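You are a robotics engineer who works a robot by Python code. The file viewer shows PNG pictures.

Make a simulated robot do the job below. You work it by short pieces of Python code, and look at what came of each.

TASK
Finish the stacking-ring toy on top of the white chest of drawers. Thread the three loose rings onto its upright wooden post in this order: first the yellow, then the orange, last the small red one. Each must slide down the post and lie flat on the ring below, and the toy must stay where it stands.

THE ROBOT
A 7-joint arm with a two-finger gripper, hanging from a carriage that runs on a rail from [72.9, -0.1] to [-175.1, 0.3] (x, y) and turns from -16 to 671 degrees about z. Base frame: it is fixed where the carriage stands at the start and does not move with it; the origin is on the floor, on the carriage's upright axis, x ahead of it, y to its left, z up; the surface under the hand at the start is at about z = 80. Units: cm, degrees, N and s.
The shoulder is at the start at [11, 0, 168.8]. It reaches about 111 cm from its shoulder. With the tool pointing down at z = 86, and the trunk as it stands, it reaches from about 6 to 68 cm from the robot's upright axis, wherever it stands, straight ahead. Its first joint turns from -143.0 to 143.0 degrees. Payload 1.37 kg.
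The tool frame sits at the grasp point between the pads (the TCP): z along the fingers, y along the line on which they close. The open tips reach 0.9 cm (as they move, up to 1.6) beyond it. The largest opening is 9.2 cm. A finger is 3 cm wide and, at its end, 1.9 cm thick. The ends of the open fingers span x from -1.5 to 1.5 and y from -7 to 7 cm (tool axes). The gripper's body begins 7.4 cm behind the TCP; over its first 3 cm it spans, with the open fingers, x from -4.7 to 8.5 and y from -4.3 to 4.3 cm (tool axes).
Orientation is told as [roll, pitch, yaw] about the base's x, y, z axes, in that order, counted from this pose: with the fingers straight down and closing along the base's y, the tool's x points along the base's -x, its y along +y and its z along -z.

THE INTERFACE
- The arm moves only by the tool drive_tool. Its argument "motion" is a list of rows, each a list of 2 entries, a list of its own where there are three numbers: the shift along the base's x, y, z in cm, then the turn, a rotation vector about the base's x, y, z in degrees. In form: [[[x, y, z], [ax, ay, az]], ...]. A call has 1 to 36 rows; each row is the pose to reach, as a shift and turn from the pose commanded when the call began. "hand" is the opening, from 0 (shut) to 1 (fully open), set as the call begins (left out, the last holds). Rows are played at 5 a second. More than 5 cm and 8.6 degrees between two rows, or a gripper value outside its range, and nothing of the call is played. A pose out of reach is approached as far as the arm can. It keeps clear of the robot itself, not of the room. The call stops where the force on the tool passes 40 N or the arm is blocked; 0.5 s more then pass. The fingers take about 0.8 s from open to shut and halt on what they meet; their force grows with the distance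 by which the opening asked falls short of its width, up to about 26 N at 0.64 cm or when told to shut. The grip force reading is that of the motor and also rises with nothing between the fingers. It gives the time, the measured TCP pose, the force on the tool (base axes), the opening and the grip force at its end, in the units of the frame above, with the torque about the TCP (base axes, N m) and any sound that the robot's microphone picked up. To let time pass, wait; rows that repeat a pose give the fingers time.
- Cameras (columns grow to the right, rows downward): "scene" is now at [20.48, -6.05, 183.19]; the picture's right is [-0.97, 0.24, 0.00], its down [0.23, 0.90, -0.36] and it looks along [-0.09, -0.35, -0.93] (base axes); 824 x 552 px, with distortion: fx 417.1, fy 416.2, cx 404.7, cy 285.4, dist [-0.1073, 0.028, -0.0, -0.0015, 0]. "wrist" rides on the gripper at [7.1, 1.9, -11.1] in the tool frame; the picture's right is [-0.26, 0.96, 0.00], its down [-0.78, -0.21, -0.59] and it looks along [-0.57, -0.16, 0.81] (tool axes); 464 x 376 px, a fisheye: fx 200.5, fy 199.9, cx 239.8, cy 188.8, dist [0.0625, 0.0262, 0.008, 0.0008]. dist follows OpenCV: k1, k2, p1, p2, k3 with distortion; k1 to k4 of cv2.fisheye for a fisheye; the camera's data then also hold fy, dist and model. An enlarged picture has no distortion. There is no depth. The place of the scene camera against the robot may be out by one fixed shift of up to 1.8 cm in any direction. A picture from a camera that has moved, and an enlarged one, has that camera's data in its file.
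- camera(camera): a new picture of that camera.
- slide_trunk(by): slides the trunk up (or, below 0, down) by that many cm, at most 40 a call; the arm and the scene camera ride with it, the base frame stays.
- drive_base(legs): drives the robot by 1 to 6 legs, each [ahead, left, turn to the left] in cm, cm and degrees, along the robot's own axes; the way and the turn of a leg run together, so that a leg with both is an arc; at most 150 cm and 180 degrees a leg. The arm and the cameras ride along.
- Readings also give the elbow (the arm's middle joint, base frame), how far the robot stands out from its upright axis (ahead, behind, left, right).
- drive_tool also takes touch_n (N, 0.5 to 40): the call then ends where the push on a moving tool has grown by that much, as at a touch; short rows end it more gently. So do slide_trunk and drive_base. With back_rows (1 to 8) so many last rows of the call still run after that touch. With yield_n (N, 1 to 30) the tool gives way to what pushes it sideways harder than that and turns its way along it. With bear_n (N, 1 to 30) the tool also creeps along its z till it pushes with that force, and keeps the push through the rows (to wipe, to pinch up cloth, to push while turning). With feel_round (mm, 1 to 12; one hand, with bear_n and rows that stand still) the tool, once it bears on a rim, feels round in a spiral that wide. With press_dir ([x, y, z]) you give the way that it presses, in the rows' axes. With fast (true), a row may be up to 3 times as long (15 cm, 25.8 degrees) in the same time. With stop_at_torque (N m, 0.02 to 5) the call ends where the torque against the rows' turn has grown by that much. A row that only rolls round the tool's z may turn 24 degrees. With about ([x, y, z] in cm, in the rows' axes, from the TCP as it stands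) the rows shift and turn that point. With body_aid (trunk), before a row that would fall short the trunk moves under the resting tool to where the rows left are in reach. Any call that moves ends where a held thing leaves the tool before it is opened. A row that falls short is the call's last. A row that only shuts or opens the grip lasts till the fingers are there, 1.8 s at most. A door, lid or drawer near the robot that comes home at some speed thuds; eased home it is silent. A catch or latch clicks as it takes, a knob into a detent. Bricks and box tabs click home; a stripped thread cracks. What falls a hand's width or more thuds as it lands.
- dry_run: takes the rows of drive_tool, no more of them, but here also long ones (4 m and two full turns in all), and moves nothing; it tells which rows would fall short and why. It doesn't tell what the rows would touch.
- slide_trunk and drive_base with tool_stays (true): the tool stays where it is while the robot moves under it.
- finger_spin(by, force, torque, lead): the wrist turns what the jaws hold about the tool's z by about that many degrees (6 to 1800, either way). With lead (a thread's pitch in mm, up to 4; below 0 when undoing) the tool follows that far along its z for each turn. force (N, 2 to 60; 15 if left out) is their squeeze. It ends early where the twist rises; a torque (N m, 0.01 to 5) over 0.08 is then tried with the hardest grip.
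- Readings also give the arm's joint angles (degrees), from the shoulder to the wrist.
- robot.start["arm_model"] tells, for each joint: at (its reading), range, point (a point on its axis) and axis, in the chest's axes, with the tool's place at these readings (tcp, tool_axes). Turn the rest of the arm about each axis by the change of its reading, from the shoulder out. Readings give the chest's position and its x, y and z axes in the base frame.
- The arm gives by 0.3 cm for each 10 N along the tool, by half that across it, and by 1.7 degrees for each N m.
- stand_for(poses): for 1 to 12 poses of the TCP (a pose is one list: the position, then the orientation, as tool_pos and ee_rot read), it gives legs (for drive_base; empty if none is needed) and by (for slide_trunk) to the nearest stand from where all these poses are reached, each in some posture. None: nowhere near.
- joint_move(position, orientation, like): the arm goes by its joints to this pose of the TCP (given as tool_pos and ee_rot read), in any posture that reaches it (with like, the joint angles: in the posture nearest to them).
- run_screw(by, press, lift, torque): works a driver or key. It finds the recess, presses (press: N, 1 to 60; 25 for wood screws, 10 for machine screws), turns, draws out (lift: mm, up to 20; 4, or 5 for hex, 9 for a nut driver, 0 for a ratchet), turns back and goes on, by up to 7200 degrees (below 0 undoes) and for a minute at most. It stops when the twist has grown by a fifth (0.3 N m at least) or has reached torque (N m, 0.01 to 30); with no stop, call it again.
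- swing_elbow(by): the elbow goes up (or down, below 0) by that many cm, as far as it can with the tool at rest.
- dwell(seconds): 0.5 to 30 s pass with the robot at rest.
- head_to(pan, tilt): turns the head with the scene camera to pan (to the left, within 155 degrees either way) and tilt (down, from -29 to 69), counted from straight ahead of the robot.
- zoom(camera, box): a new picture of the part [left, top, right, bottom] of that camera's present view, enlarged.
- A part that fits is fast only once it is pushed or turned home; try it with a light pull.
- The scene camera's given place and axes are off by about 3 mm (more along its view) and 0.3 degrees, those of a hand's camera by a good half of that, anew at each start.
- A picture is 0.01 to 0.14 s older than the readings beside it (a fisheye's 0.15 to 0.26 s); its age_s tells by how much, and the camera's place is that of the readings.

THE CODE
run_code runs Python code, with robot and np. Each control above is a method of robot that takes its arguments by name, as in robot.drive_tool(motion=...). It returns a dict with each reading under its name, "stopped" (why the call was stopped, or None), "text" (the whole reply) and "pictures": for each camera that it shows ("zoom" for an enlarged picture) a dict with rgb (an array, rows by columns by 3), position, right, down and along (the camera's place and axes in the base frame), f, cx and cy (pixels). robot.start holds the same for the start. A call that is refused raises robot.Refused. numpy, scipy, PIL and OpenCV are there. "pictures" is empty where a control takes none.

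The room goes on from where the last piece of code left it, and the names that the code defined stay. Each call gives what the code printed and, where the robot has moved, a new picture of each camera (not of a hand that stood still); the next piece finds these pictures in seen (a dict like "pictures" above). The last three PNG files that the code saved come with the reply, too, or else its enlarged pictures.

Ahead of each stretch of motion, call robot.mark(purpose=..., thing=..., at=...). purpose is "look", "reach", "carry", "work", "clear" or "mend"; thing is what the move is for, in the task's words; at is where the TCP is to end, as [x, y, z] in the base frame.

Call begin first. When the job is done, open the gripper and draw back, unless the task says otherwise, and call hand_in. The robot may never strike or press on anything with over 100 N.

Request:
begin()

```text
The code runs in /workdir/runs/start0.
t: 0.0
tool_pos: [-1.6, -63.06, 119.13]
ee_rot: [-0.1, 0.1, 0.2]
contact_force: [-0.3, 0.1, -0.1]
ft_torque: [-0.01, 0.05, -0.01]
grip_width: 9.22
grip_force: 0.1
joint angles: [53.7, 32.3, 32.5, -2.9, -6.4, -27.1, -117.6]
elbow: [8.57, -43.81, 152.06]
trunk travel left (down, up): [-52.0, 6.1]
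robot x, y, heading: [0.33, -0.2, -0.0]
stands out: [31.2, 14.0, 10.8, 70.2]
chest position: [-0.1, 0.03, 160.28]
chest axes: [[1.0, 0.0, 0.0], [0.0, 1.0, 0.0], [0.0, 0.0, 1.0]]
head pan, tilt: [-104.1, 68.8]
at 0 s; pictures: scene, wrist
```

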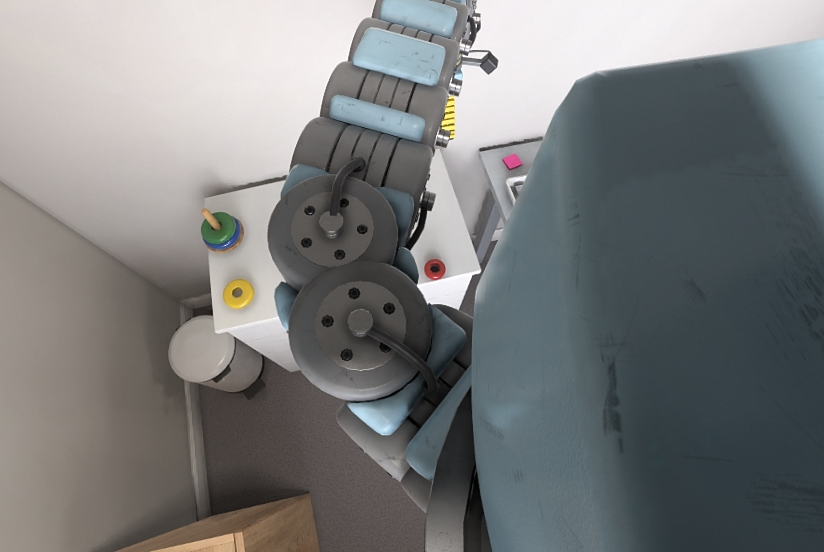

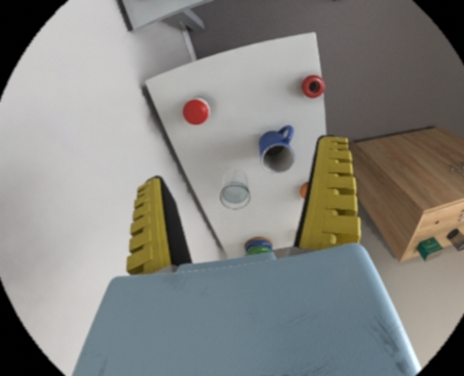

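```python
import pprint
s=robot.start
for k,v in s.items():
    if k!='pictures': print(k, v)
for k,v in s['pictures'].items():
    print(k,{a:b for a,b in v.items() if a!='rgb'})
z=robot.zoom(camera='scene',box=[170,180,310,330])
print(z['text'])
print({a:b for a,b in z['pictures']['zoom'].items() if a!='rgb'}, z['pictures']['zoom']['rgb'].shape)
z2=robot.zoom(camera='wrist',box=[130,20,370,280])
```

```text
stopped None
text t: 0.0
tool_pos: [-1.6, -63.06, 119.13]
ee_rot: [-0.1, 0.1, 0.2]
contact_force: [-0.3, 0.1, -0.1]
ft_torque: [-0.01, 0.05, -0.01]
grip_width: 9.22
grip_force: 0.1
joint angles: [53.7, 32.3, 32.5, -2.9, -6.4, -27.1, -117.6]
elbow: [8.57, -43.81, 152.06]
trunk travel left (down, up): [-52.0, 6.1]
robot x, y, heading: [0.33, -0.2, -0.0]
stands out: [31.2, 14.0, 10.8, 70.2]
chest position: [-0.1, 0.03, 160.28]
chest axes: [[1.0, 0.0, 0.0], [0.0, 1.0, 0.0], [0.0, 0.0, 1.0]]
head pan, tilt: [-104.1, 68.8]
t 0.0
tool_pos [-1.6, -63.06, 119.13]
ee_rot [-0.1, 0.1, 0.2]
contact_force [-0.3, 0.1, -0.1]
ft_torque [-0.01, 0.05, -0.01]
grip_width 9.22
grip_force 0.1
joint angles [53.7, 32.3, 32.5, -2.9, -6.4, -27.1, -117.6]
elbow [8.57, -43.81, 152.06]
trunk travel left (down, up) [-52.0, 6.1]
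robot x, y, heading [0.33, -0.2, -0.0]
stands out [31.2, 14.0, 10.8, 70.2]
chest position [-0.1, 0.03, 160.28]
chest axes [[1.0, 0.0, 0.0], [0.0, 1.0, 0.0], [0.0, 0.0, 1.0]]
head pan, tilt [-104.1, 68.8]
arm_model {'at': [53.73, 32.32, 32.46, -2.9, -6.36, -27.13, -117.6], 'range': [[-141.0, 141.0], [-24.0, 37.0], [-36.0, 36.0], [-17.0, 37.0], [-164.0, 164.0], [-39.0, 39.0], [-172.0, 172.0]], 'point': [[11.0, 0.0, 8.5], [16.8, -7.91, -8.68], [21.23, -20.13, -7.15], [8.31, -44.09, -7.81], [5.19, -50.07, -8.83], [-1.58, -63.08, -19.78], [-1.58, -63.08, -25.78]], 'axis': [[0.0, 0.0, -1.0], [-2.4188, -1.7746, 0.0], [0.1436, -0.1957, -1.9852], [-3.4942, 1.8966, -0.4397], [-0.4571, -0.8768, -0.1493], [-2.6601, 1.387, -0.0011], [0.0002, -0.0004, -1.0]], 'slides': [False, False, False, False, False, False, False], 'tcp': [-1.58, -63.09, -41.08], 'tool_axes': [[-1.0, -0.0011, -0.0002], [-0.0011, 1.0, -0.0004], [0.0002, -0.0004, -1.0]]}
scene {'position': array([ 20.48,  -6.05, 183.19]), 'right': array([-0.9698,  0.2437,  0.    ]), 'down': array([ 0.2272,  0.9039, -0.3624]), 'along': array([-0.0883, -0.3514, -0.932 ]), 'f': 417.1, 'cx': 404.7, 'cy': 285.4, 'fy': 416.2, 'dist': array([-0.1073,  0.028 , -0.    , -0.0015,  0.    ]), 'model': 'radial', 'age_s': 0.032}
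wrist {'position': array([ -8.76, -60.96, 130.4 ]), 'right': array([2.596e-01, 9.658e-01, 3.000e-04]), 'down': array([ 0.78  , -0.2098,  0.5896]), 'along': array([ 0.5694, -0.1529, -0.8077]), 'f': 200.5, 'cx': 239.8, 'cy': 188.8, 'fy': 199.9, 'dist': array([0.0625, 0.0262, 0.008 , 0.0008]), 'model': 'fisheye', 'age_s': 0.242}
3.52 times; it has an f, cx and cy of its own
{'position': array([ 20.48,  -6.05, 183.19]), 'right': array([-0.9698,  0.2437,  0.    ]), 'down': array([ 0.2272,  0.9039, -0.3624]), 'along': array([-0.0883, -0.3514, -0.932 ]), 'f': 1469.4, 'cx': 1008.7, 'cy': 386.3, 'age_s': 0.032} (549, 824, 3)
at 0 s; pictures: 002_zoom.png, 003_zoom.png
```

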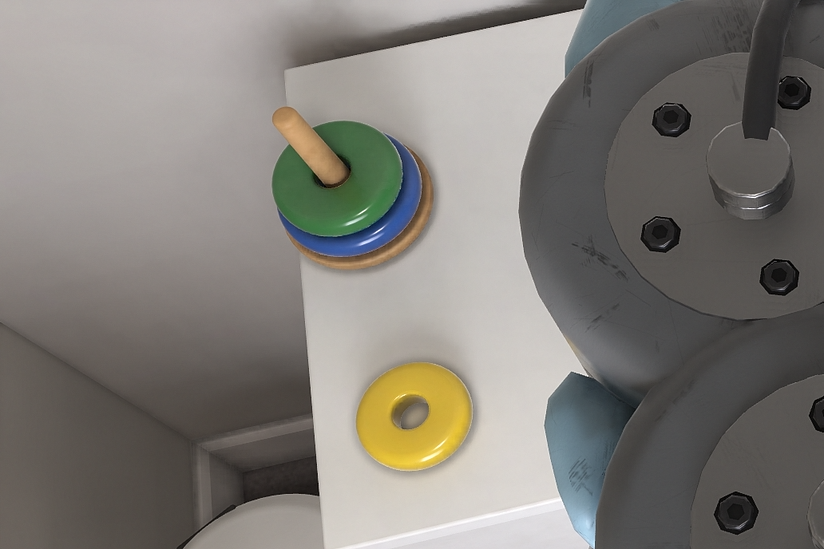

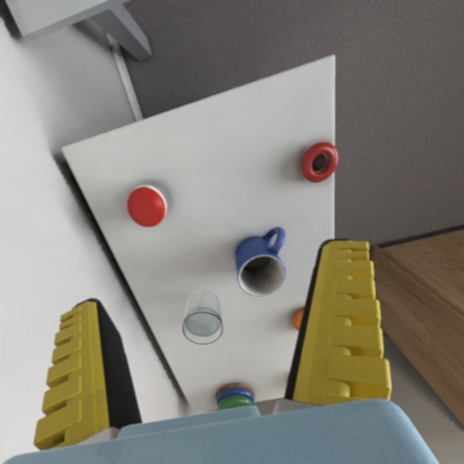

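```python
import cv2
from PIL import Image
from scipy.spatial.transform import Rotation as Rot
def ray(p,u,v):
    f=p['f'];fy=p.get('fy',f)
    K=np.array([[f,0,p['cx']],[0,fy,p['cy']],[0,0,1.]])
    pt=np.array([[[u,v]]],float)
    if p.get('model')=='fisheye':
        n=cv2.fisheye.undistortPoints(pt,K,np.array(p['dist'],float))[0,0]
    elif 'dist' in p:
        n=cv2.undistortPoints(pt,K,np.array(p['dist'],float))[0,0]
    else: n=[(u-p['cx'])/f,(v-p['cy'])/fy]
    d=n[0]*np.array(p['right'])+n[1]*np.array(p['down'])+np.array(p['along'])
    return np.array(p['position'],float),d/np.linalg.norm(d)
def onz(p,u,v,z):
    o,d=ray(p,u,v);return o+d*(z-o[2])/d[2]
def proj(p,P):
    P=np.atleast_2d(np.array(P,float))-np.array(p['position'])
    c=np.stack([P@p['right'],P@p['down'],P@p['along']],1)
    f=p['f'];fy=p.get('fy',f)
    K=np.array([[f,0,p['cx']],[0,fy,p['cy']],[0,0,1.]])
    if p.get('model')=='fisheye':
        return cv2.fisheye.projectPoints(c[None],np.zeros(3),np.zeros(3),K,np.array(p['dist'],float))[0][0]
    return cv2.projectPoints(c,np.zeros(3),np.zeros(3),K,np.array(p.get('dist',np.zeros(5)),float))[0][:,0]
def tri(obs):
    A=np.zeros((3,3));b=np.zeros(3);R=[]
    for p,u,v in obs:
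        o,d=ray(p,u,v);M=np.eye(3)-np.outer(d,d);A+=M;b+=M@o;R.append((M,o))
    X=np.linalg.solve(A,b)
    return X,[round(float(np.linalg.norm(M@(X-o))),2) for M,o in R]
np.set_printoptions(precision=2,suppress=True)
S0=s['pictures']['scene'];W0=s['pictures']['wrist'];Z0=z['pictures']['zoom'];ZW=z2['pictures']['zoom']
print('red',tri([(S0,434.5,269),(ZW,320,162)]))
print('corner',tri([(S0,481,271),(ZW,335,55)]))
for n,u,v,zz in [('c1',335,55,80),('c2',62,148,80),('red',320,162,81),('jar',146,206,88),('mug',262,274,89),('glass',202,325,91),('orange',302,320,81),('toy',236,395,82)]:
    print(n,onz(ZW,u,v,zz))
for n,u,v,zz in [('yellow',414,416,81.3),('green',337,178,86),('base',358,203,81),('corner',285,69,80)]:
    print(n,onz(Z0,u,v,zz))
for n,u,v,zz in [('corner',216,333,80),('corner',481,271,80)]:
    print(n,onz(S0,u,v,zz))
Z1=robot.zoom(camera='scene',box=[185,195,265,265])['pictures']['zoom']
Z2=robot.zoom(camera='scene',box=[198,258,278,328])['pictures']['zoom']
Z3=robot.zoom(camera='scene',box=[395,235,490,305])['pictures']['zoom']
```

```text
red (array([  1.53, -46.15,  82.68]), [0.8, 0.8])
corner (array([-10.5 , -43.35,  81.32]), [0.59, 0.59])
c1 [-11.12 -42.64  80.  ]
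c2 [-11.27 -84.41  80.  ]
red [  1.16 -45.24  81.  ]
jar [ -1.09 -72.76  88.  ]
mug [ 14.11 -57.74  89.  ]
glass [ 20.54 -70.15  91.  ]
orange [ 32.52 -50.02  81.  ]
toy [ 53.72 -69.85  82.  ]
yellow [ 53.98 -52.88  81.3 ]
green [ 56.11 -71.27  86.  ]
base [ 56.53 -71.97  81.  ]
corner [ 61.61 -86.62  80.  ]
corner [ 61.39 -44.    80.  ]
corner [-10.32 -43.99  80.  ]
at 0 s; pictures: 004_zoom.png, 005_zoom.png, 006_zoom.png
```

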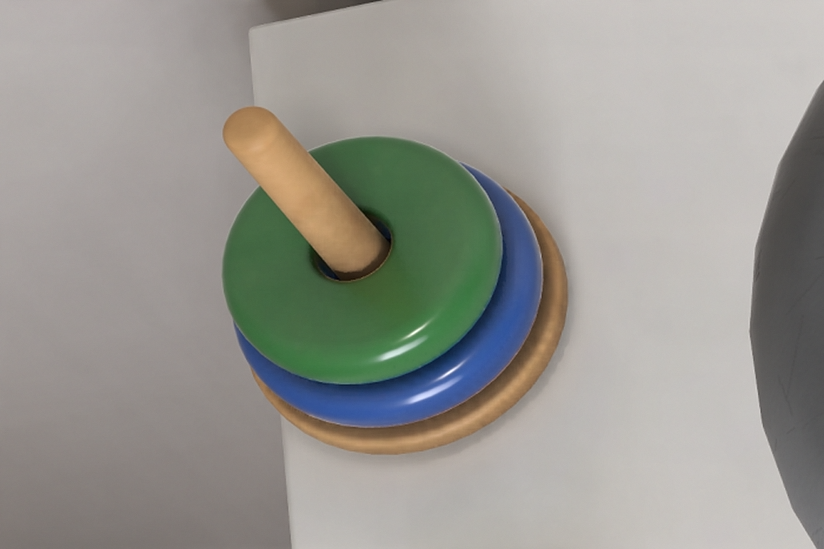

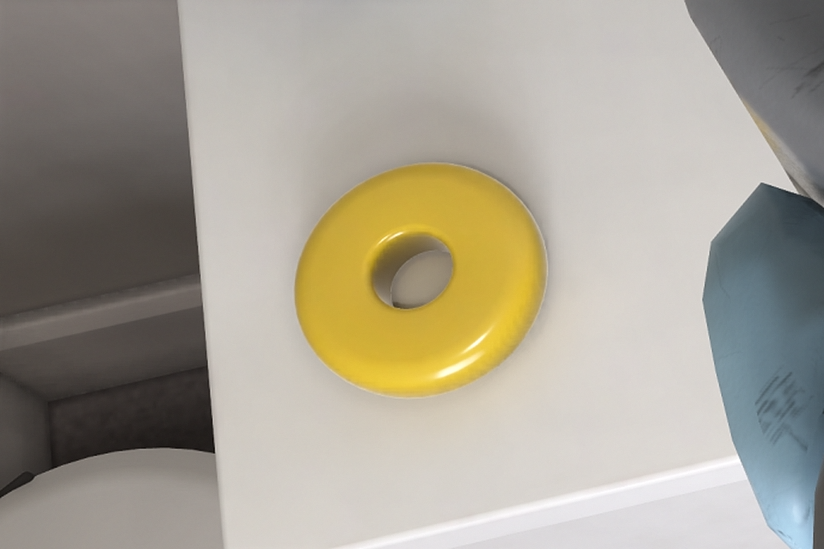

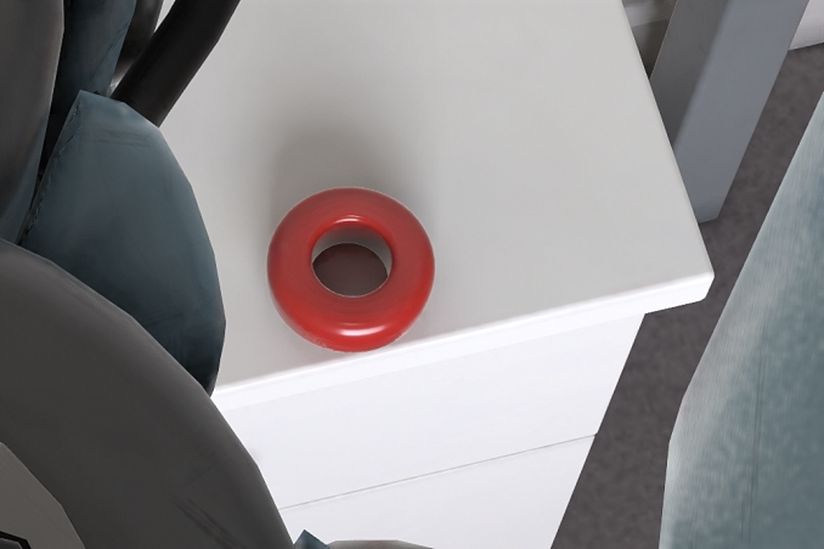

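```python
for zz in (84,85,86,87): print('green hole',zz,onz(Z1,350,245,zz))
for zz in (93,94,95,96,97,98): print('top',zz,onz(Z1,251,133,zz))
print('yellow dia',np.linalg.norm(onz(Z2,296,300,81.1)-onz(Z2,547,260,81.1)), 'hole',np.linalg.norm(onz(Z2,368,278,82.2)-onz(Z2,455,262,82.2)))
print('red dia',np.linalg.norm(onz(Z3,267,270,81.1)-onz(Z3,435,270,81.1)), 'hole',np.linalg.norm(onz(Z3,311,260,82)-onz(Z3,393,260,82)))
print('post dia',np.linalg.norm(onz(Z1,230,152,95)-onz(Z1,273,113,95)))
for yaw in (0,90,-90,180):
  for name,P in [('y+post',[[54,-52,81.3],[56,-70.5,101],[56,-70.5,88]]),('all+orange',[[54,-52,81.3],[56,-70.5,101],[56,-70.5,88],[34,-48,81.2]]),('all',[[54,-52,81.3],[56,-70.5,101],[56,-70.5,88],[34,-48,81.2],[1.2,-45.3,81.2]])]:
    try:
        r=robot.stand_for(poses=[p+[0,0,yaw] for p in P]);print(yaw,name,r['text'])
    except Exception as e: print(yaw,name,e)
```

```text
green hole 84 [ 57.19 -73.3   84.  ]
green hole 85 [ 56.82 -72.62  85.  ]
green hole 86 [ 56.45 -71.95  86.  ]
green hole 87 [ 56.08 -71.27  87.  ]
top 93 [ 56.7  -72.27  93.  ]
top 94 [ 56.29 -71.53  94.  ]
top 95 [ 55.89 -70.8   95.  ]
top 96 [ 55.49 -70.07  96.  ]
top 97 [ 55.09 -69.33  97.  ]
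top 98 [ 54.69 -68.6   98.  ]
yellow dia 8.474165649330553 hole 2.9116319089129803
red dia 5.757011187438865 hole 2.788590088682787
post dia 1.8486216062139549
0 y+post legs: [[30.18, -0.06, 0.0], [0.0, 0.0, -15.0]]
by: -30.0
0 all+orange legs: [[30.18, -0.06, 0.0], [0.0, 0.0, -15.0]]
by: -30.0
0 all legs: [[30.18, -0.06, 0.0], [0.0, 0.0, -15.0]]
by: -30.0
90 y+post legs: [[30.18, -0.06, 0.0], [0.0, 0.0, -15.0]]
by: -30.0
90 all+orange legs: [[30.18, -0.06, 0.0], [0.0, 0.0, -15.0]]
by: -30.0
90 all legs: [[30.18, -0.06, 0.0], [0.0, 0.0, -15.0]]
by: -30.0
-90 y+post legs: [[30.18, -0.06, 0.0], [0.0, 0.0, -15.0]]
by: -30.0
-90 all+orange legs: [[30.18, -0.06, 0.0], [0.0, 0.0, -15.0]]
by: -30.0
-90 all legs: [[30.18, -0.06, 0.0], [0.0, 0.0, -15.0]]
by: -30.0
180 y+post legs: [[30.18, -0.06, 0.0], [0.0, 0.0, -15.0]]
by: -30.0
180 all+orange legs: [[30.18, -0.06, 0.0], [0.0, 0.0, -15.0]]
by: -30.0
180 all legs: [[30.18, -0.06, 0.0], [0.0, 0.0, -15.0]]
by: -30.0
at 0 s; pictures: scene, wrist
```

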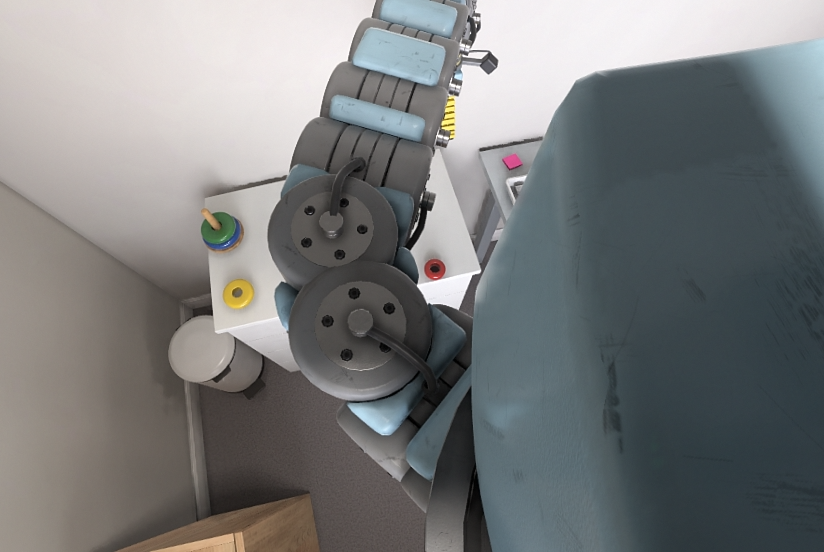

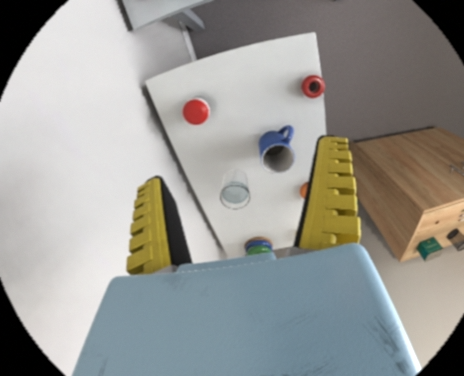

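```python
from scipy.optimize import least_squares
def Rx(a):return Rot.from_euler('x',a,degrees=True).as_matrix()
def Ry(a):return Rot.from_euler('y',a,degrees=True).as_matrix()
def Rz(a):return Rot.from_euler('z',a,degrees=True).as_matrix()
def fk(q,bx=0,hd=0,cz=160.28,pts=False):
    R=Rz(hd);p=np.array([bx,0,cz])+R@np.array([11,0,0.]);R=R@Rz(-q[0]);dn=np.array([0,0,-1.]);L=[p.copy()]
    for M,l in [(Ry(-q[1]),6.82)]*3+[(Rx(-q[2]),6.82)]*2+[(Ry(-q[3]),6.82)]*4+[(Rz(-q[4]),6.085)]+[(Ry(-q[5]),6.82)]*2+[(Ry(-q[5]),6),(Rz(-q[6]),15.3)]:
        R=R@M;p=p+R@dn*l;L.append(p.copy())
    return (p,R,np.array(L)) if pts else (p,R)
q0=np.array(s['arm_model']['at']);p,R=fk(q0);print(p,Rot.from_matrix(R).as_euler('xyz',degrees=True))
rg=np.array(s['arm_model']['range']);mid=rg.mean(1);hw=(rg[:,1]-rg[:,0])/2
def ik(P,yaw,q,**k):
    def f(x):
        p,R=fk(x,**k);return np.r_[p-P,Rot.from_matrix(R@Rz(yaw).T).as_rotvec()*30,0.05*((x-mid)/hw)**3]
    r=least_squares(f,np.clip(q,rg[:,0]+.1,rg[:,1]-.1),bounds=(rg[:,0],rg[:,1]),max_nfev=60);return r.x,np.linalg.norm(r.fun[:6])
for bx,cz in [(35,135),(40,135),(40,138)]:
    print(bx,cz);q=q0
    for n,P,c in [('yhi',[54,-52,119],160.3),('y',[54,-52,81.3],cz),('post',[56,-70.5,101],cz),('postlo',[56,-70.5,87],cz),('or',[34,-48,81.2],cz),('orhi',[34,-48,96],cz),('red',[1.2,-45.3,81.2],cz),('mid',[20,-50,100],cz)]:
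        q,e=ik(np.array(P),-15,q,bx=bx,hd=-15,cz=c);print(' ',n,q.round(0),round(e,2))
```

```text
[ -1.58 -63.1  119.19] [-0.03  0.    0.07]
35 135
  yhi [ 17.  37.  36.  -8. -25. -25. -77.] 8.76
  y [ 27.  37.  36. -17. -37. -13. -66.] 3.22
  post [ 30.  31.  25.   1.  -3. -32. -79.] 0.0
  postlo [ 39.  27.  18.  -0.   5. -28. -76.] 0.0
  or [ 51.  37.  36. -17. -37. -14. -90.] 5.26
  orhi [  40.   37.   36.   -7.  -25.  -28. -102.] 11.63
  red [  77.   29.   30.   -6.    4.  -22. -138.] 0.0
  mid [  51.   37.   36.   -4.  -23.  -30. -119.] 7.1
40 135
  yhi [ 23.  37.  36.  -8. -25. -25. -83.] 9.18
  y [ 32.  37.  36. -17. -37. -13. -71.] 3.57
  post [ 32.  31.  26.   1.  -3. -33. -84.] 0.0
  postlo [ 41.  27.  20.  -0.   5. -28. -81.] 0.0
  or [ 57.  37.  36. -17. -37. -13. -96.] 4.26
  orhi [  46.   37.   36.   -7.  -25.  -28. -108.] 10.56
  red [  90.   26.   22.   -2.    8.  -25. -137.] 0.0
  mid [  55.   25.   36.    6.   12.  -39. -122.] 5.25
40 138
  yhi [ 23.  37.  36.  -8. -25. -25. -83.] 9.18
  y [ 32.  36.  36. -17. -33. -12. -74.] 2.38
  post [ 33.  31.  26.   0.  -3. -31. -84.] 0.0
  postlo [ 45.  26.  17.  -0.   6. -27. -79.] 0.0
  or [ 55.  36.  36. -17. -33. -12. -98.] 3.12
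  orhi [  48.   37.   36.   -9.  -26.  -25. -106.] 9.78
  red [  95.   24.   19.   -1.   11.  -25. -135.] 0.0
  mid [  57.   37.   36.   -5.  -22.  -27. -123.] 4.85
at 0 s; pictures: none, as the robot has not moved
```

```python
seeds=[q0,np.array([0,10,10,15,0,-30,0.]),np.array([0,15,30,15,20,-35,0.])]
def ikhv(h,v):
    best=None
    for sd in seeds:
        def f(x):
            p,R=fk(np.r_[0,x,0],cz=0);return np.r_[np.hypot(p[0]-11,p[1])-h,-p[2]-v,R[:2,2]*30,0.05*((x-mid[1:6])/hw[1:6])**5]
        r=least_squares(f,sd[1:6],bounds=(rg[1:6,0],rg[1:6,1]),max_nfev=25)
        e=np.linalg.norm(r.fun[:4])
        if best is None or e<best[0]-0.01: best=(e,r.x)
        if e<0.02: break
    return best
import time;t0=time.time()
for h in (44,48,52,56,60,64,68,70):
    print(h,[ (v,round(float(ikhv(h,v)[0]),1)) for v in (44,50,54,58,62,66,72)],round(time.time()-t0))
```

```text
44 [(44, 1.0), (50, 0.0), (54, 0.0), (58, 0.0), (62, 0.0), (66, 0.0), (72, 0.0)] 0
48 [(44, 1.1), (50, 0.0), (54, 0.0), (58, 0.0), (62, 0.0), (66, 0.0), (72, 0.0)] 1
52 [(44, 1.1), (50, 0.0), (54, 0.0), (58, 0.0), (62, 0.0), (66, 0.0), (72, 0.0)] 1
56 [(44, 0.5), (50, 0.0), (54, 0.0), (58, 0.0), (62, 0.0), (66, 0.0), (72, 0.0)] 1
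60 [(44, 0.0), (50, 0.0), (54, 0.0), (58, 0.0), (62, 0.0), (66, 0.0), (72, 0.2)] 1
64 [(44, 0.0), (50, 0.0), (54, 0.0), (58, 0.0), (62, 0.0), (66, 0.3), (72, 2.9)] 1
68 [(44, 0.0), (50, 0.0), (54, 0.0), (58, 0.3), (62, 1.6), (66, 3.1), (72, 5.7)] 2
70 [(44, 0.0), (50, 0.0), (54, 0.7), (58, 1.8), (62, 3.1), (66, 4.6), (72, 7.1)] 2
at 0 s; pictures: none, as the robot has not moved
```

```python
cur=np.array(s['tool_pos'])
def dr(rows):
    try: print(robot.dry_run(motion=rows)['text'])
    except Exception as e: print('ERR',e)
# targets as they would lie for the stand (bx, heading -15), expressed at the present stand
def eq(P,bx,dz): 
    v=Rz(15)@(np.array(P,float)-[bx,0,0]);v[2]-=dz;return v
for P,dz in [([54,-52,97],0),([54,-52,103],0),([54,-52,81.3],0),([54,-52,81.3],-15),([56,-70.5,101],0),([56,-70.5,101],-8),([56,-70.5,87],-15),([56,-70.5,87],-20)]:
    T=eq(P,40,dz);print(P,dz,T);dr([[((T-cur)*k/4).tolist(),[0,0,0]] for k in (1,2,3,4)])
```

```text
[54, -52, 97] 0 [ 26.98 -46.6   97.  ]
every row is in reach
[54, -52, 103] 0 [ 26.98 -46.6  103.  ]
every row is in reach
[54, -52, 81.3] 0 [ 26.98 -46.6   81.3 ]
every row is in reach
[54, -52, 81.3] -15 [ 26.98 -46.6   96.3 ]
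every row is in reach
[56, -70.5, 101] 0 [ 33.7  -63.96 101.  ]
would fall short: row 4 (row 4: the arm can't take that pose from this posture; short by 1.6 cm and 0.0 degrees; the last pose is in reach with the trunk moved by -5.0 cm; with body_aid the robot looks for a place from which the rows are in reach)
[56, -70.5, 101] -8 [ 33.7  -63.96 109.  ]
every row is in reach
[56, -70.5, 87] -15 [ 33.7  -63.96 102.  ]
would fall short: row 4 (row 4: the arm can't take that pose from this posture; short by 0.8 cm and 0.0 degrees; the last pose is in reach with the trunk moved by -5.0 cm; with body_aid the robot looks for a place from which the rows are in reach)
[56, -70.5, 87] -20 [ 33.7  -63.96 107.  ]
every row is in reach
at 0 s; pictures: scene, wrist
```

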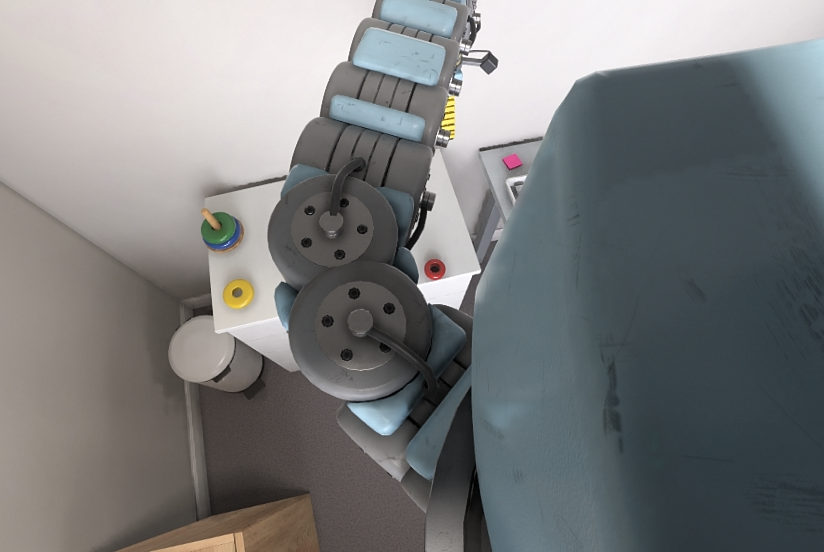

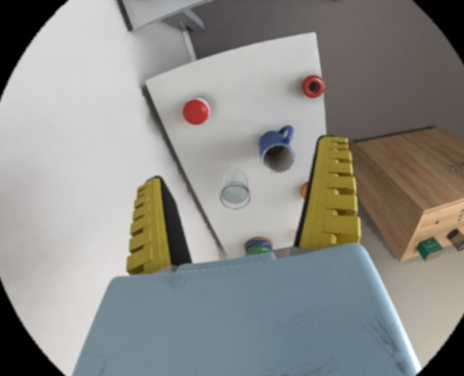

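```python
for u,v in [(193,310),(200,400),(210,510)]: print('wall foot',onz(S0,u,v,0))
for u,v in [(310,493),(240,533)]: print('cabinet',[onz(S0,u,v,zz) for zz in (0,80)])
for n,P,c in [('yhi',[54,-52,108],160.3),('y',[54,-52,81.3],141),('ylift',[54,-52,92],141),('post',[56,-70.5,101],141)]:
  for sd in ([30,15,30,15,20,-35,-80],[30,20,36,5,20,-35,-80]):
    q,e=ik(np.array(P),-15,np.array(sd,float),bx=40,hd=-15,cz=c);L=fk(q,40,-15,c,True)[2];print(' ',n,q.round(0),round(e,2),'maxx',L[:,0].max().round(1),'minz',L[:11,2].min().round(1))
```

```text
wall foot [103.12 -87.36  -0.  ]
wall foot [103.17 -44.6    0.  ]
wall foot [103.63   0.8    0.  ]
cabinet [array([62.29,  3.25,  0.  ]), array([44.03, -0.81, 80.  ])]
cabinet [array([92.62, 11.93,  0.  ]), array([61.12,  4.08, 80.  ])]
  yhi [ 52.   7.  29.  25.  62. -39. -43.] 0.0 maxx 54.0 minz 129.2
  yhi [ 52.   7.  29.  25.  62. -38. -43.] 0.0 maxx 54.0 minz 129.3
  y [ 47.   6.  26.  22.  52. -35. -48.] 0.0 maxx 54.0 minz 106.7
  y [ 43.   5.  30.  21.  58. -34. -47.] 0.0 maxx 54.0 minz 108.0
  ylift [ 51.   8.  32.  25.  69. -39. -41.] 0.0 maxx 54.0 minz 112.0
  ylift [ 51.   8.  32.  25.  69. -39. -41.] 0.0 maxx 54.0 minz 112.0
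  post [ 34.  29.  25.   1.   2. -31. -83.] 0.0 maxx 63.1 minz 130.8
  post [ 34.  29.  25.   2.   3. -31. -83.] 0.0 maxx 63.0 minz 130.0
at 0 s; pictures: none, as the robot has not moved
```

```python
robot.mark(purpose='reach',thing='yellow ring',at=[54,-52,81.4])
r=robot.drive_base(legs=[[37.7,4.9,-15]]);print(r['text'])
```

```text
t: 2.5
tool_pos: [19.66, -60.55, 119.18]
ee_rot: [-0.1, 0.0, -14.7]
contact_force: [0.4, -0.4, 0.3]
ft_torque: [-0.02, -0.03, 0.02]
grip_width: 9.16
grip_force: 0.0
joint angles: [53.7, 32.3, 32.5, -2.9, -6.4, -27.1, -117.6]
elbow: [34.09, -44.48, 152.66]
trunk travel left (down, up): [-52.0, 6.1]
robot x, y, heading: [37.37, -0.02, -15.1]
stands out: [31.2, 14.0, 10.8, 70.2]
chest position: [37.37, -0.04, 160.26]
chest axes: [[0.9665, -0.2568, 0.0], [0.2568, 0.9665, 0.0], [0.0, 0.0, 1.0]]
head pan, tilt: [-104.1, 68.8]
at 2 s; pictures: scene, wrist
```

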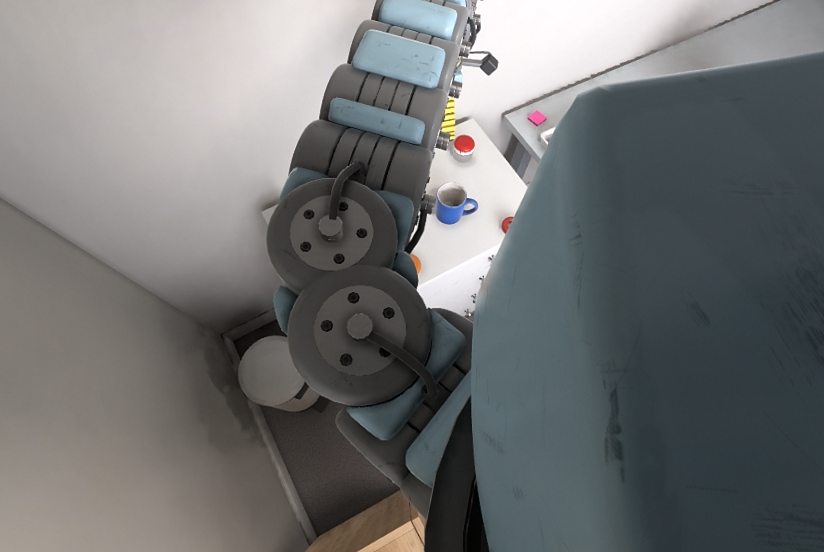

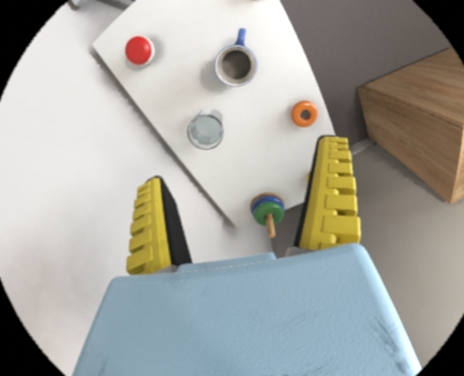

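```python
V={}
def wz(box):
    return robot.zoom(camera='wrist',box=[int(b) for b in box])['pictures']['zoom']
def wzat(P,half,W=None):
    W=W or seen['wrist'];u,v=proj(W,P)[0];return wz([max(0,u-half),max(0,v-half),min(464,u+half),min(376,v+half)])
W1=seen['wrist'];S1=seen['scene'];r1=r
V['toy1']=wz([236,182,302,248]);V['or1']=wz([275,84,335,144]);V['gl1']=wz([170,20,290,160])
print({a:b for a,b in V['toy1'].items() if a!='rgb'})
cur=np.array(r['tool_pos']);T=np.array([54,-52,111])
dr([[((T-cur)*k/10).tolist(),[0,0,0]] for k in range(1,11)])
```

```text
{'position': array([ 13.13, -56.87, 130.33]), 'right': array([ 0.5 ,  0.87, -0.  ]), 'down': array([ 0.7 , -0.4 ,  0.59]), 'along': array([ 0.51, -0.3 , -0.81]), 'f': 1340.4, 'cx': 26.0, 'cy': 46.7, 'age_s': 0.235}
every row is in reach
at 2 s; pictures: scene, wrist, 031_zoom.png, 032_zoom.png, 033_zoom.png
```

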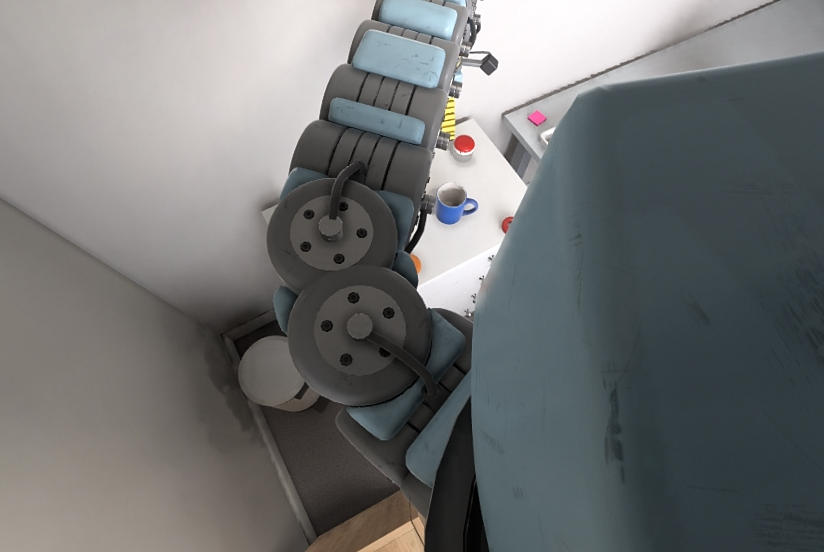

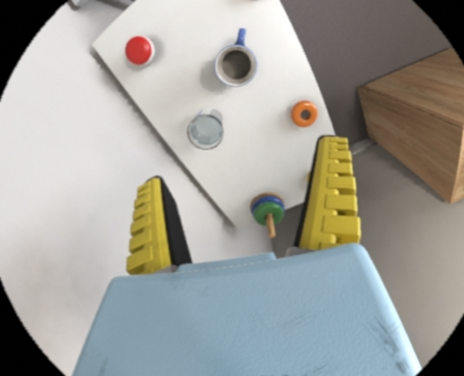

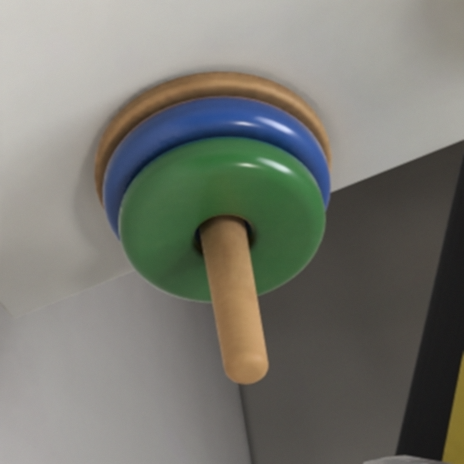

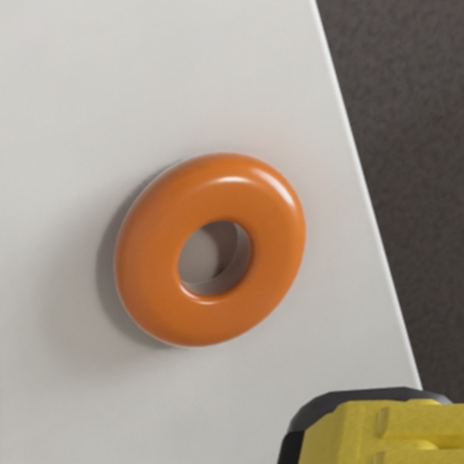

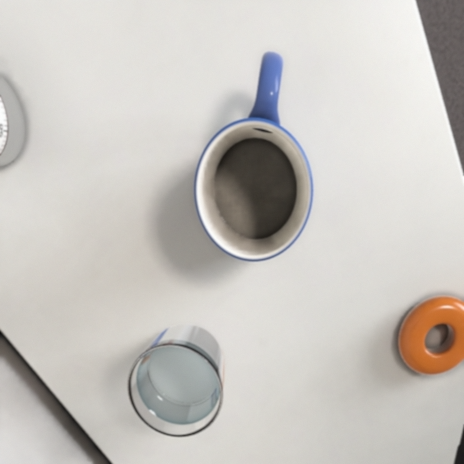

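```python
print('mug',tri([(ZW,262,274),(V['gl1'],254,189)]),'glass',tri([(ZW,202,325),(V['gl1'],175,389)]),'jar',tri([(W0,196,112),(W1,139,50)]),'c2',tri([(ZW,62,148),(W1,92,45)]))
print('post',tri([(V['toy1'],246,362),(Z1,251,133)]), 'orange',onz(V['or1'],211,250,81.2))
LOG=[]
def path(pts,step=4.0,rot=(0,0,0),ease=True):
    # pts: shifts from the present pose; gives evenly eased rows
    P=np.vstack([[0,0,0],np.array(pts,float)]);d=np.r_[0,np.cumsum(np.linalg.norm(np.diff(P,axis=0),axis=1))]
    n=int(max(2,np.ceil(d[-1]/step*1.25),np.ceil(np.linalg.norm(rot)/6*1.25)))
    t=np.arange(1,n+1)/n
    if ease: t=0.5*t+0.5*(3*t**2-2*t**3)
    return [[[float(np.interp(a*d[-1],d,P[:,i])) for i in range(3)],(np.array(rot,float)*a).tolist()] for a in t]
def show(r):
    LOG.append(r);print({k:r.get(k) for k in ('t','stopped','tool_pos','ee_rot','contact_force','ft_torque','grip_width','grip_force','joint angles','chest position')})
    ex=[l for l in r['text'].split('\n') if l.split(':')[0] not in r or l.startswith('sound')]
    if ex: print(ex)
cur=np.array(r['tool_pos']);T=np.array([53.5,-51.5,111])
r=robot.drive_tool(motion=path([T-cur],4.6));show(r)
```

```text
mug (array([ 13.65, -57.9 ,  89.85]), [0.09, 0.09]) glass (array([ 22.29, -70.8 ,  88.72]), [0.12, 0.12]) jar (array([ -0.43, -73.5 ,  85.4 ]), [0.05, 0.05]) c2 (array([-11.23, -84.54,  80.16]), [0.19, 0.19])
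post (array([ 56.26, -71.41,  93.  ]), [0.74, 0.74]) orange [ 32.13 -49.06  81.2 ]
{'t': 7.2, 'stopped': None, 'tool_pos': [53.57, -51.49, 111.14], 'ee_rot': [-0.2, 0.1, -14.8], 'contact_force': [-0.4, 0.3, 0.0], 'ft_torque': [0.03, 0.0, 0.03], 'grip_width': 9.16, 'grip_force': 0.1, 'joint angles': [51.5, 7.7, 30.2, 25.9, 66.2, -39.7, -38.0], 'chest position': [37.46, -0.0, 160.32]}
at 7 s; pictures: scene, wrist
```

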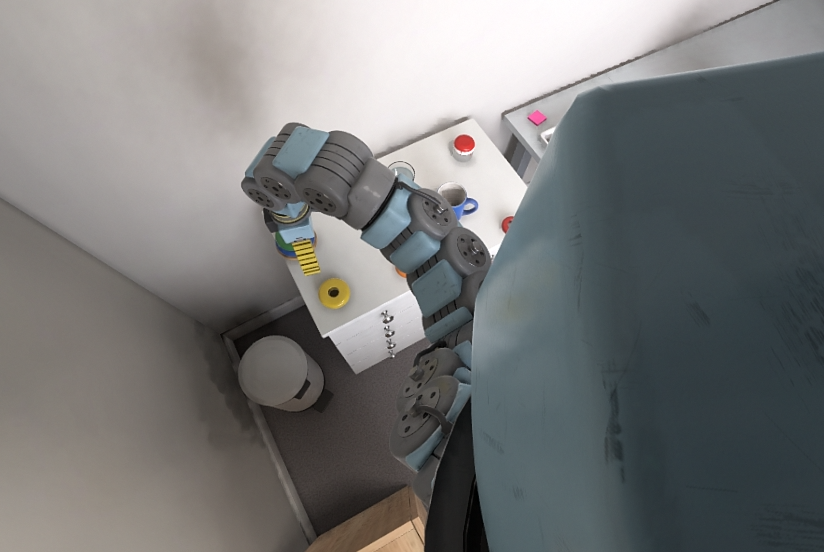

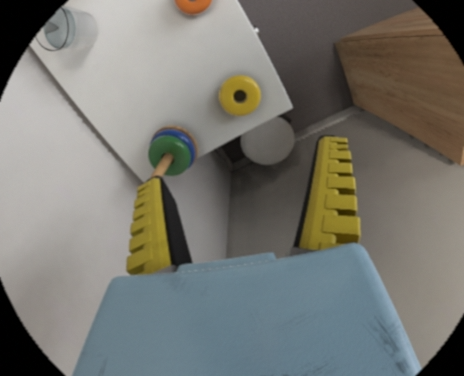

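```python
W2=seen['wrist'];S2=seen['scene'];r2=r
V['y2']=wz([205,60,275,130]);V['toy2']=wz([135,118,205,190]);V['ys2']=robot.zoom(camera='scene',box=[275,225,365,315])['pictures']['zoom']
print(W2['position'],V['y2']['position'],V['toy2']['position'])
```

```text
[ 46.97 -47.69 122.32] [ 46.97 -47.69 122.32] [ 46.97 -47.69 122.32]
at 7 s; pictures: 038_zoom.png, 039_zoom.png, 040_zoom.png
```

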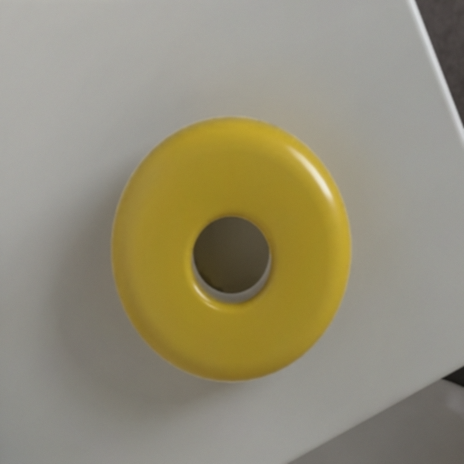

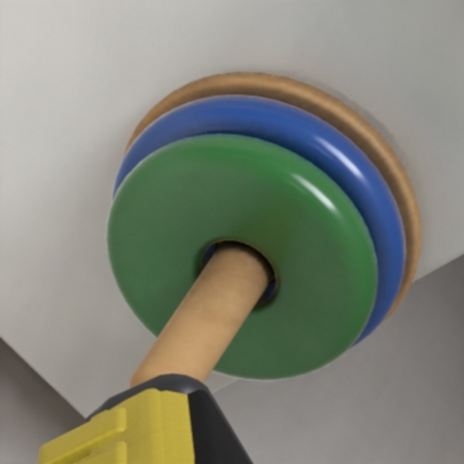

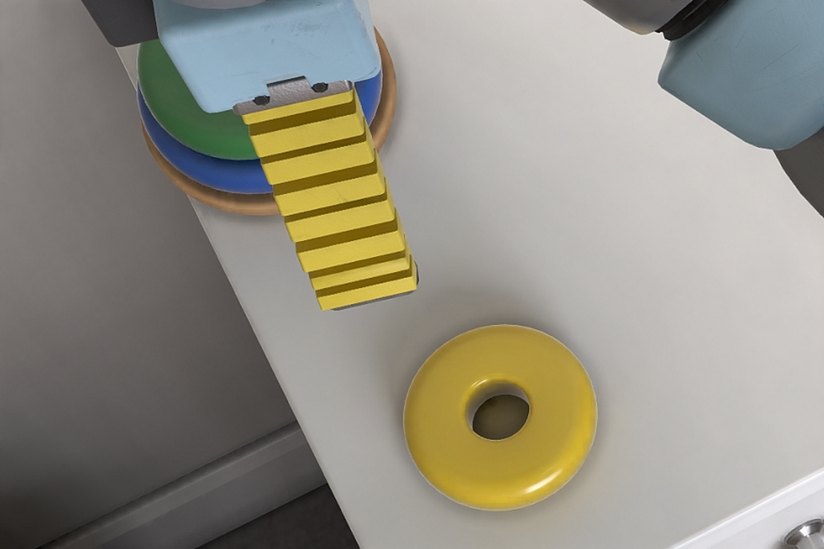

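```python
print(onz(V['y2'],231.5,251,81.2))
r=robot.slide_trunk(by=-19.5);show(r)
```

```text
[ 52.94 -51.29  81.2 ]
{'t': 10.2, 'stopped': None, 'tool_pos': [53.79, -51.59, 91.78], 'ee_rot': [-0.1, 0.0, -14.7], 'contact_force': [0.2, -0.5, -0.7], 'ft_torque': [-0.01, -0.01, 0.01], 'grip_width': 9.16, 'grip_force': 0.1, 'joint angles': [50.6, 7.6, 31.1, 25.6, 67.7, -39.3, -38.0], 'chest position': [37.4, -0.12, 140.78]}
at 10 s; pictures: scene, wrist
```

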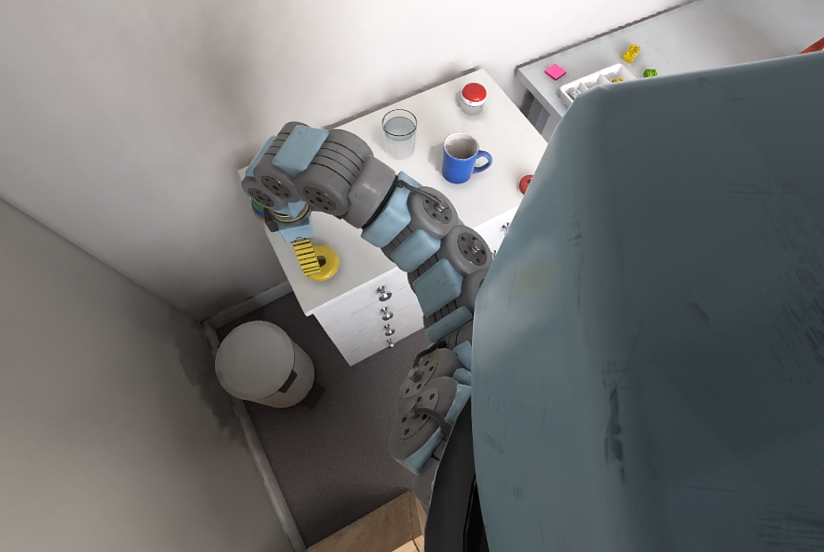

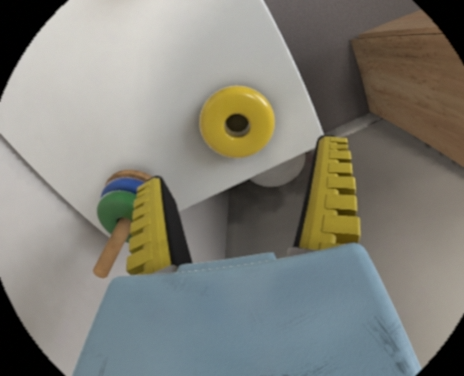

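```python
W3=seen['wrist'];S3=seen['scene'];r3=r
V['y3']=wz([187,72,287,172]);V['toy3']=wz([70,165,185,285]);V['fing']=wz([120,90,370,300])
```

```text
at 10 s; pictures: 043_zoom.png, 044_zoom.png, 045_zoom.png
```

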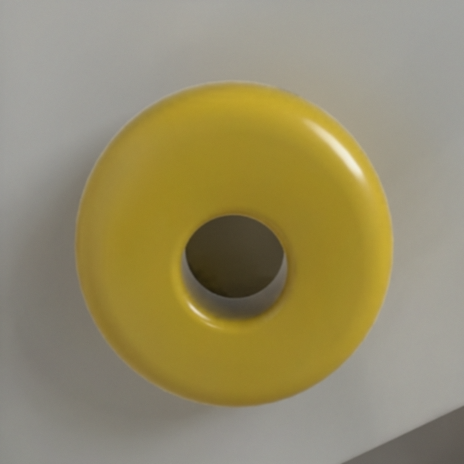

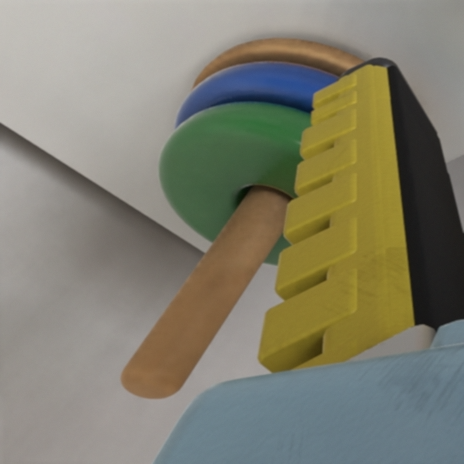

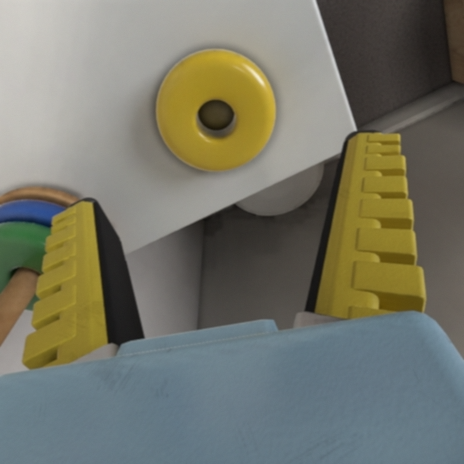

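```python
def hsv(p): return cv2.cvtColor(cv2.GaussianBlur(np.ascontiguousarray(p['rgb']).astype(np.uint8),(3,3),0),cv2.COLOR_RGB2HSV).astype(int)
def blob(m,seed=None):
    m=cv2.morphologyEx(m.astype(np.uint8),cv2.MORPH_CLOSE,np.ones((3,3),np.uint8))
    cs,_=cv2.findContours(m,cv2.RETR_EXTERNAL,cv2.CHAIN_APPROX_NONE)
    if seed is not None: cs=[c for c in cs if cv2.pointPolygonTest(c,(float(seed[0]),float(seed[1])),False)>=0]
    return max(cs,key=cv2.contourArea)[:,0].astype(float)
def rays(p,c): return np.array(p['position'],float),np.array([ray(p,u,v)[1] for u,v in c])
th=np.linspace(0,2*np.pi,360,endpoint=False)
def ringres(o,D,C,Rr,a,n=(0,0,1)):
    n=np.array(n,float);n/=np.linalg.norm(n);e1=np.cross([0,1,0],n);e1/=np.linalg.norm(e1);e2=np.cross(n,e1)
    Q=np.array(C)+(Rr-a)*(np.outer(np.cos(th),e1)+np.outer(np.sin(th),e2))-o
    d2=(Q**2).sum(1)[None]-(D@Q.T)**2
    return np.sqrt(np.maximum(d2.min(1),0))-a
def colmask(p,lo,hi,smin):
    H=hsv(p);h=H[...,0]
    return (((h>=lo)&(h<=hi)) if lo<hi else ((h>=lo)|(h<=hi)))&(H[...,1]>smin)
Y=[]
for k,sd in [('y2',(230,160)),('y3',(230,140))]:
    c=blob(colmask(V[k],15,35,110),sd)[::6];Y.append(rays(V[k],c))
f=lambda x:np.concatenate([ringres(o,D,x[:3],x[3],1.1) for o,D in Y])
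q=least_squares(f,[53,-51.3,81.2,4.0],loss='soft_l1',f_scale=0.05);print('joint',q.x,q.fun.std())
for o,D in Y:
  for zz in (80.8,81.2,81.6):
    q=least_squares(lambda x:ringres(o,D,[x[0],x[1],zz],x[2],1.1),[53,-51.3,4.0],loss='soft_l1',f_scale=0.05);print(zz,q.x,q.fun.std().round(3))
# post edges
def capres(o,D,x,y,zt,rp):
    zs=np.linspace(82,zt-rp,200);Q=np.c_[np.full(200,x),np.full(200,y),zs]-o
    d2=(Q**2).sum(1)[None]-(D@Q.T)**2
    return np.sqrt(np.maximum(d2.min(1),0))-rp
def postcont(p,seed,keep,smin=60):
    c=blob(colmask(p,8,20,smin),seed);return np.array([a for a in c if keep(*a)])[::3]
PC={'toy1':postcont(V['toy1'],(240,330),lambda u,v:v>245),'toy2':postcont(V['toy2'],(200,330),lambda u,v:(v>285+0.5*(u-230))&(v<362)),'toy3':postcont(V['toy3'],(200,300),lambda u,v:(v>225)&(u<275))}
PR={k:rays(V[k],c) for k,c in PC.items()}
f=lambda x:np.concatenate([capres(o,D,*x) for o,D in PR.values()])
q=least_squares(f,[55.5,-70.3,94.5,0.95],loss='soft_l1',f_scale=0.05);print('post',q.x,[(capres(o,D,*q.x).std().round(3)) for o,D in PR.values()])
ims=[]
for k,c in PC.items():
    im=V[k]['rgb'].copy()
    for u,v in c: im[int(v),int(u)]=[255,0,0]
    for zz in (80,86,q.x[2]-q.x[3]):
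        u,v=proj(V[k],[q.x[0],q.x[1],zz])[0];cv2.circle(im,(int(u),int(v)),3,(0,0,255),1)
    ims.append(im)
Image.fromarray(np.hstack(ims)).save('fit.png')
```

```text
joint [ 53.07 -51.53  80.55   4.21] 0.08053249028051779
80.8 [ 53.14 -51.44   4.13] 0.013
81.2 [ 53.09 -51.4    4.09] 0.013
81.6 [ 53.03 -51.37   4.05] 0.012
80.8 [ 52.96 -51.53   4.18] 0.011
81.2 [ 52.85 -51.46   4.11] 0.011
81.6 [ 52.74 -51.39   4.03] 0.011
post [ 55.45 -70.77  93.8    0.95] [np.float64(0.042), np.float64(0.197), np.float64(0.051)]
at 10 s; pictures: fit.png
```

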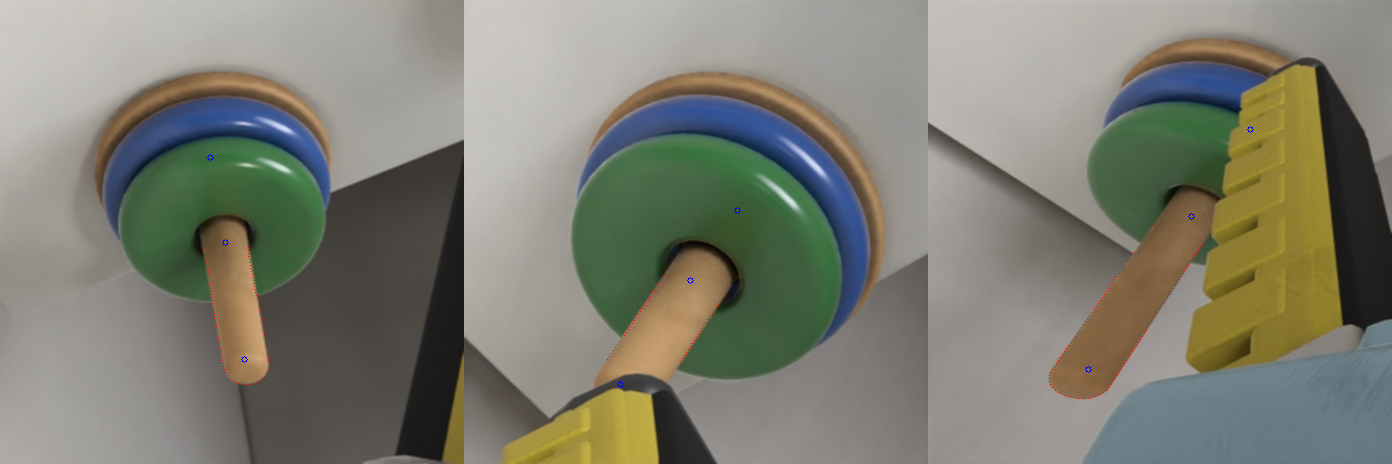

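```python
YS=[rays(Z2,blob(colmask(Z2,15,35,110),(420,200))[::6]),rays(V['ys2'],blob(colmask(V['ys2'],15,35,110),(500,350))[::6])]
q=least_squares(lambda x:np.concatenate([ringres(o,D,x[:3],x[3],1.1) for o,D in YS]),[53,-52,81.2,4.0],loss='soft_l1',f_scale=0.05);print('scene joint',q.x,q.fun.std())
for o,D in YS:
    q2=least_squares(lambda x:ringres(o,D,[x[0],x[1],q.x[2]],x[2],x[3]),[53,-52,4.0,1.1],loss='soft_l1',f_scale=0.05);print(q2.x,q2.fun.std())
def toolR(r): return Rot.from_euler('xyz',r['ee_rot'],degrees=True).as_matrix()@np.diag([-1,1,-1.])
Rt=toolR(r3);tp=np.array(r3['tool_pos'])
print('cam in tool',Rt.T@(W3['position']-tp),[ (Rt.T@W3[k]).round(4).tolist() for k in ('right','down','along')])
for rr,W in ((s,W0),(r1,W1),(r2,W2)): print(toolR(rr).T@(W['position']-np.array(rr['tool_pos'])),[ (toolR(rr).T@W[k]).round(4).tolist() for k in ('right','down','along')])
im=cv2.resize(V['fing']['rgb'],None,fx=2,fy=2,interpolation=cv2.INTER_CUBIC)
for sy in (-1,1):
    for sx in (-1.5,1.5):
        for zz in (0.9,0,-2,-4):
            u,v=proj(V['fing'],tp+Rt@[sx,sy*4.6,zz])[0]*2;cv2.circle(im,(int(u),int(v)),3,(255,0,0),1)
Image.fromarray(im).save('fit.png')
```

```text
scene joint [ 53.65 -52.43  82.24   4.06] 0.03851753810197553
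[ 53.64 -52.46   4.04   1.5 ] 0.01924821164504988
[ 53.66 -52.37   4.03   1.84] 0.01365415140057841
cam in tool [  7.49   1.96 -10.96] [[-0.2635, 0.9646, -0.0018], [-0.7789, -0.2139, -0.5895], [-0.5692, -0.1539, 0.8078]]
[  7.17   2.11 -11.26] [[-0.263, 0.9649, -0.0024], [-0.7782, -0.2136, -0.5906], [-0.5703, -0.1535, 0.807]]
[  7.25   1.88 -11.15] [[-0.2637, 0.9646, -0.0012], [-0.7785, -0.2135, -0.5902], [-0.5696, -0.1546, 0.8073]]
[  7.37   1.95 -11.17] [[-0.2634, 0.9647, -0.0], [-0.7792, -0.2128, -0.5896], [-0.5687, -0.1553, 0.8078]]
at 10 s; pictures: fit.png
```

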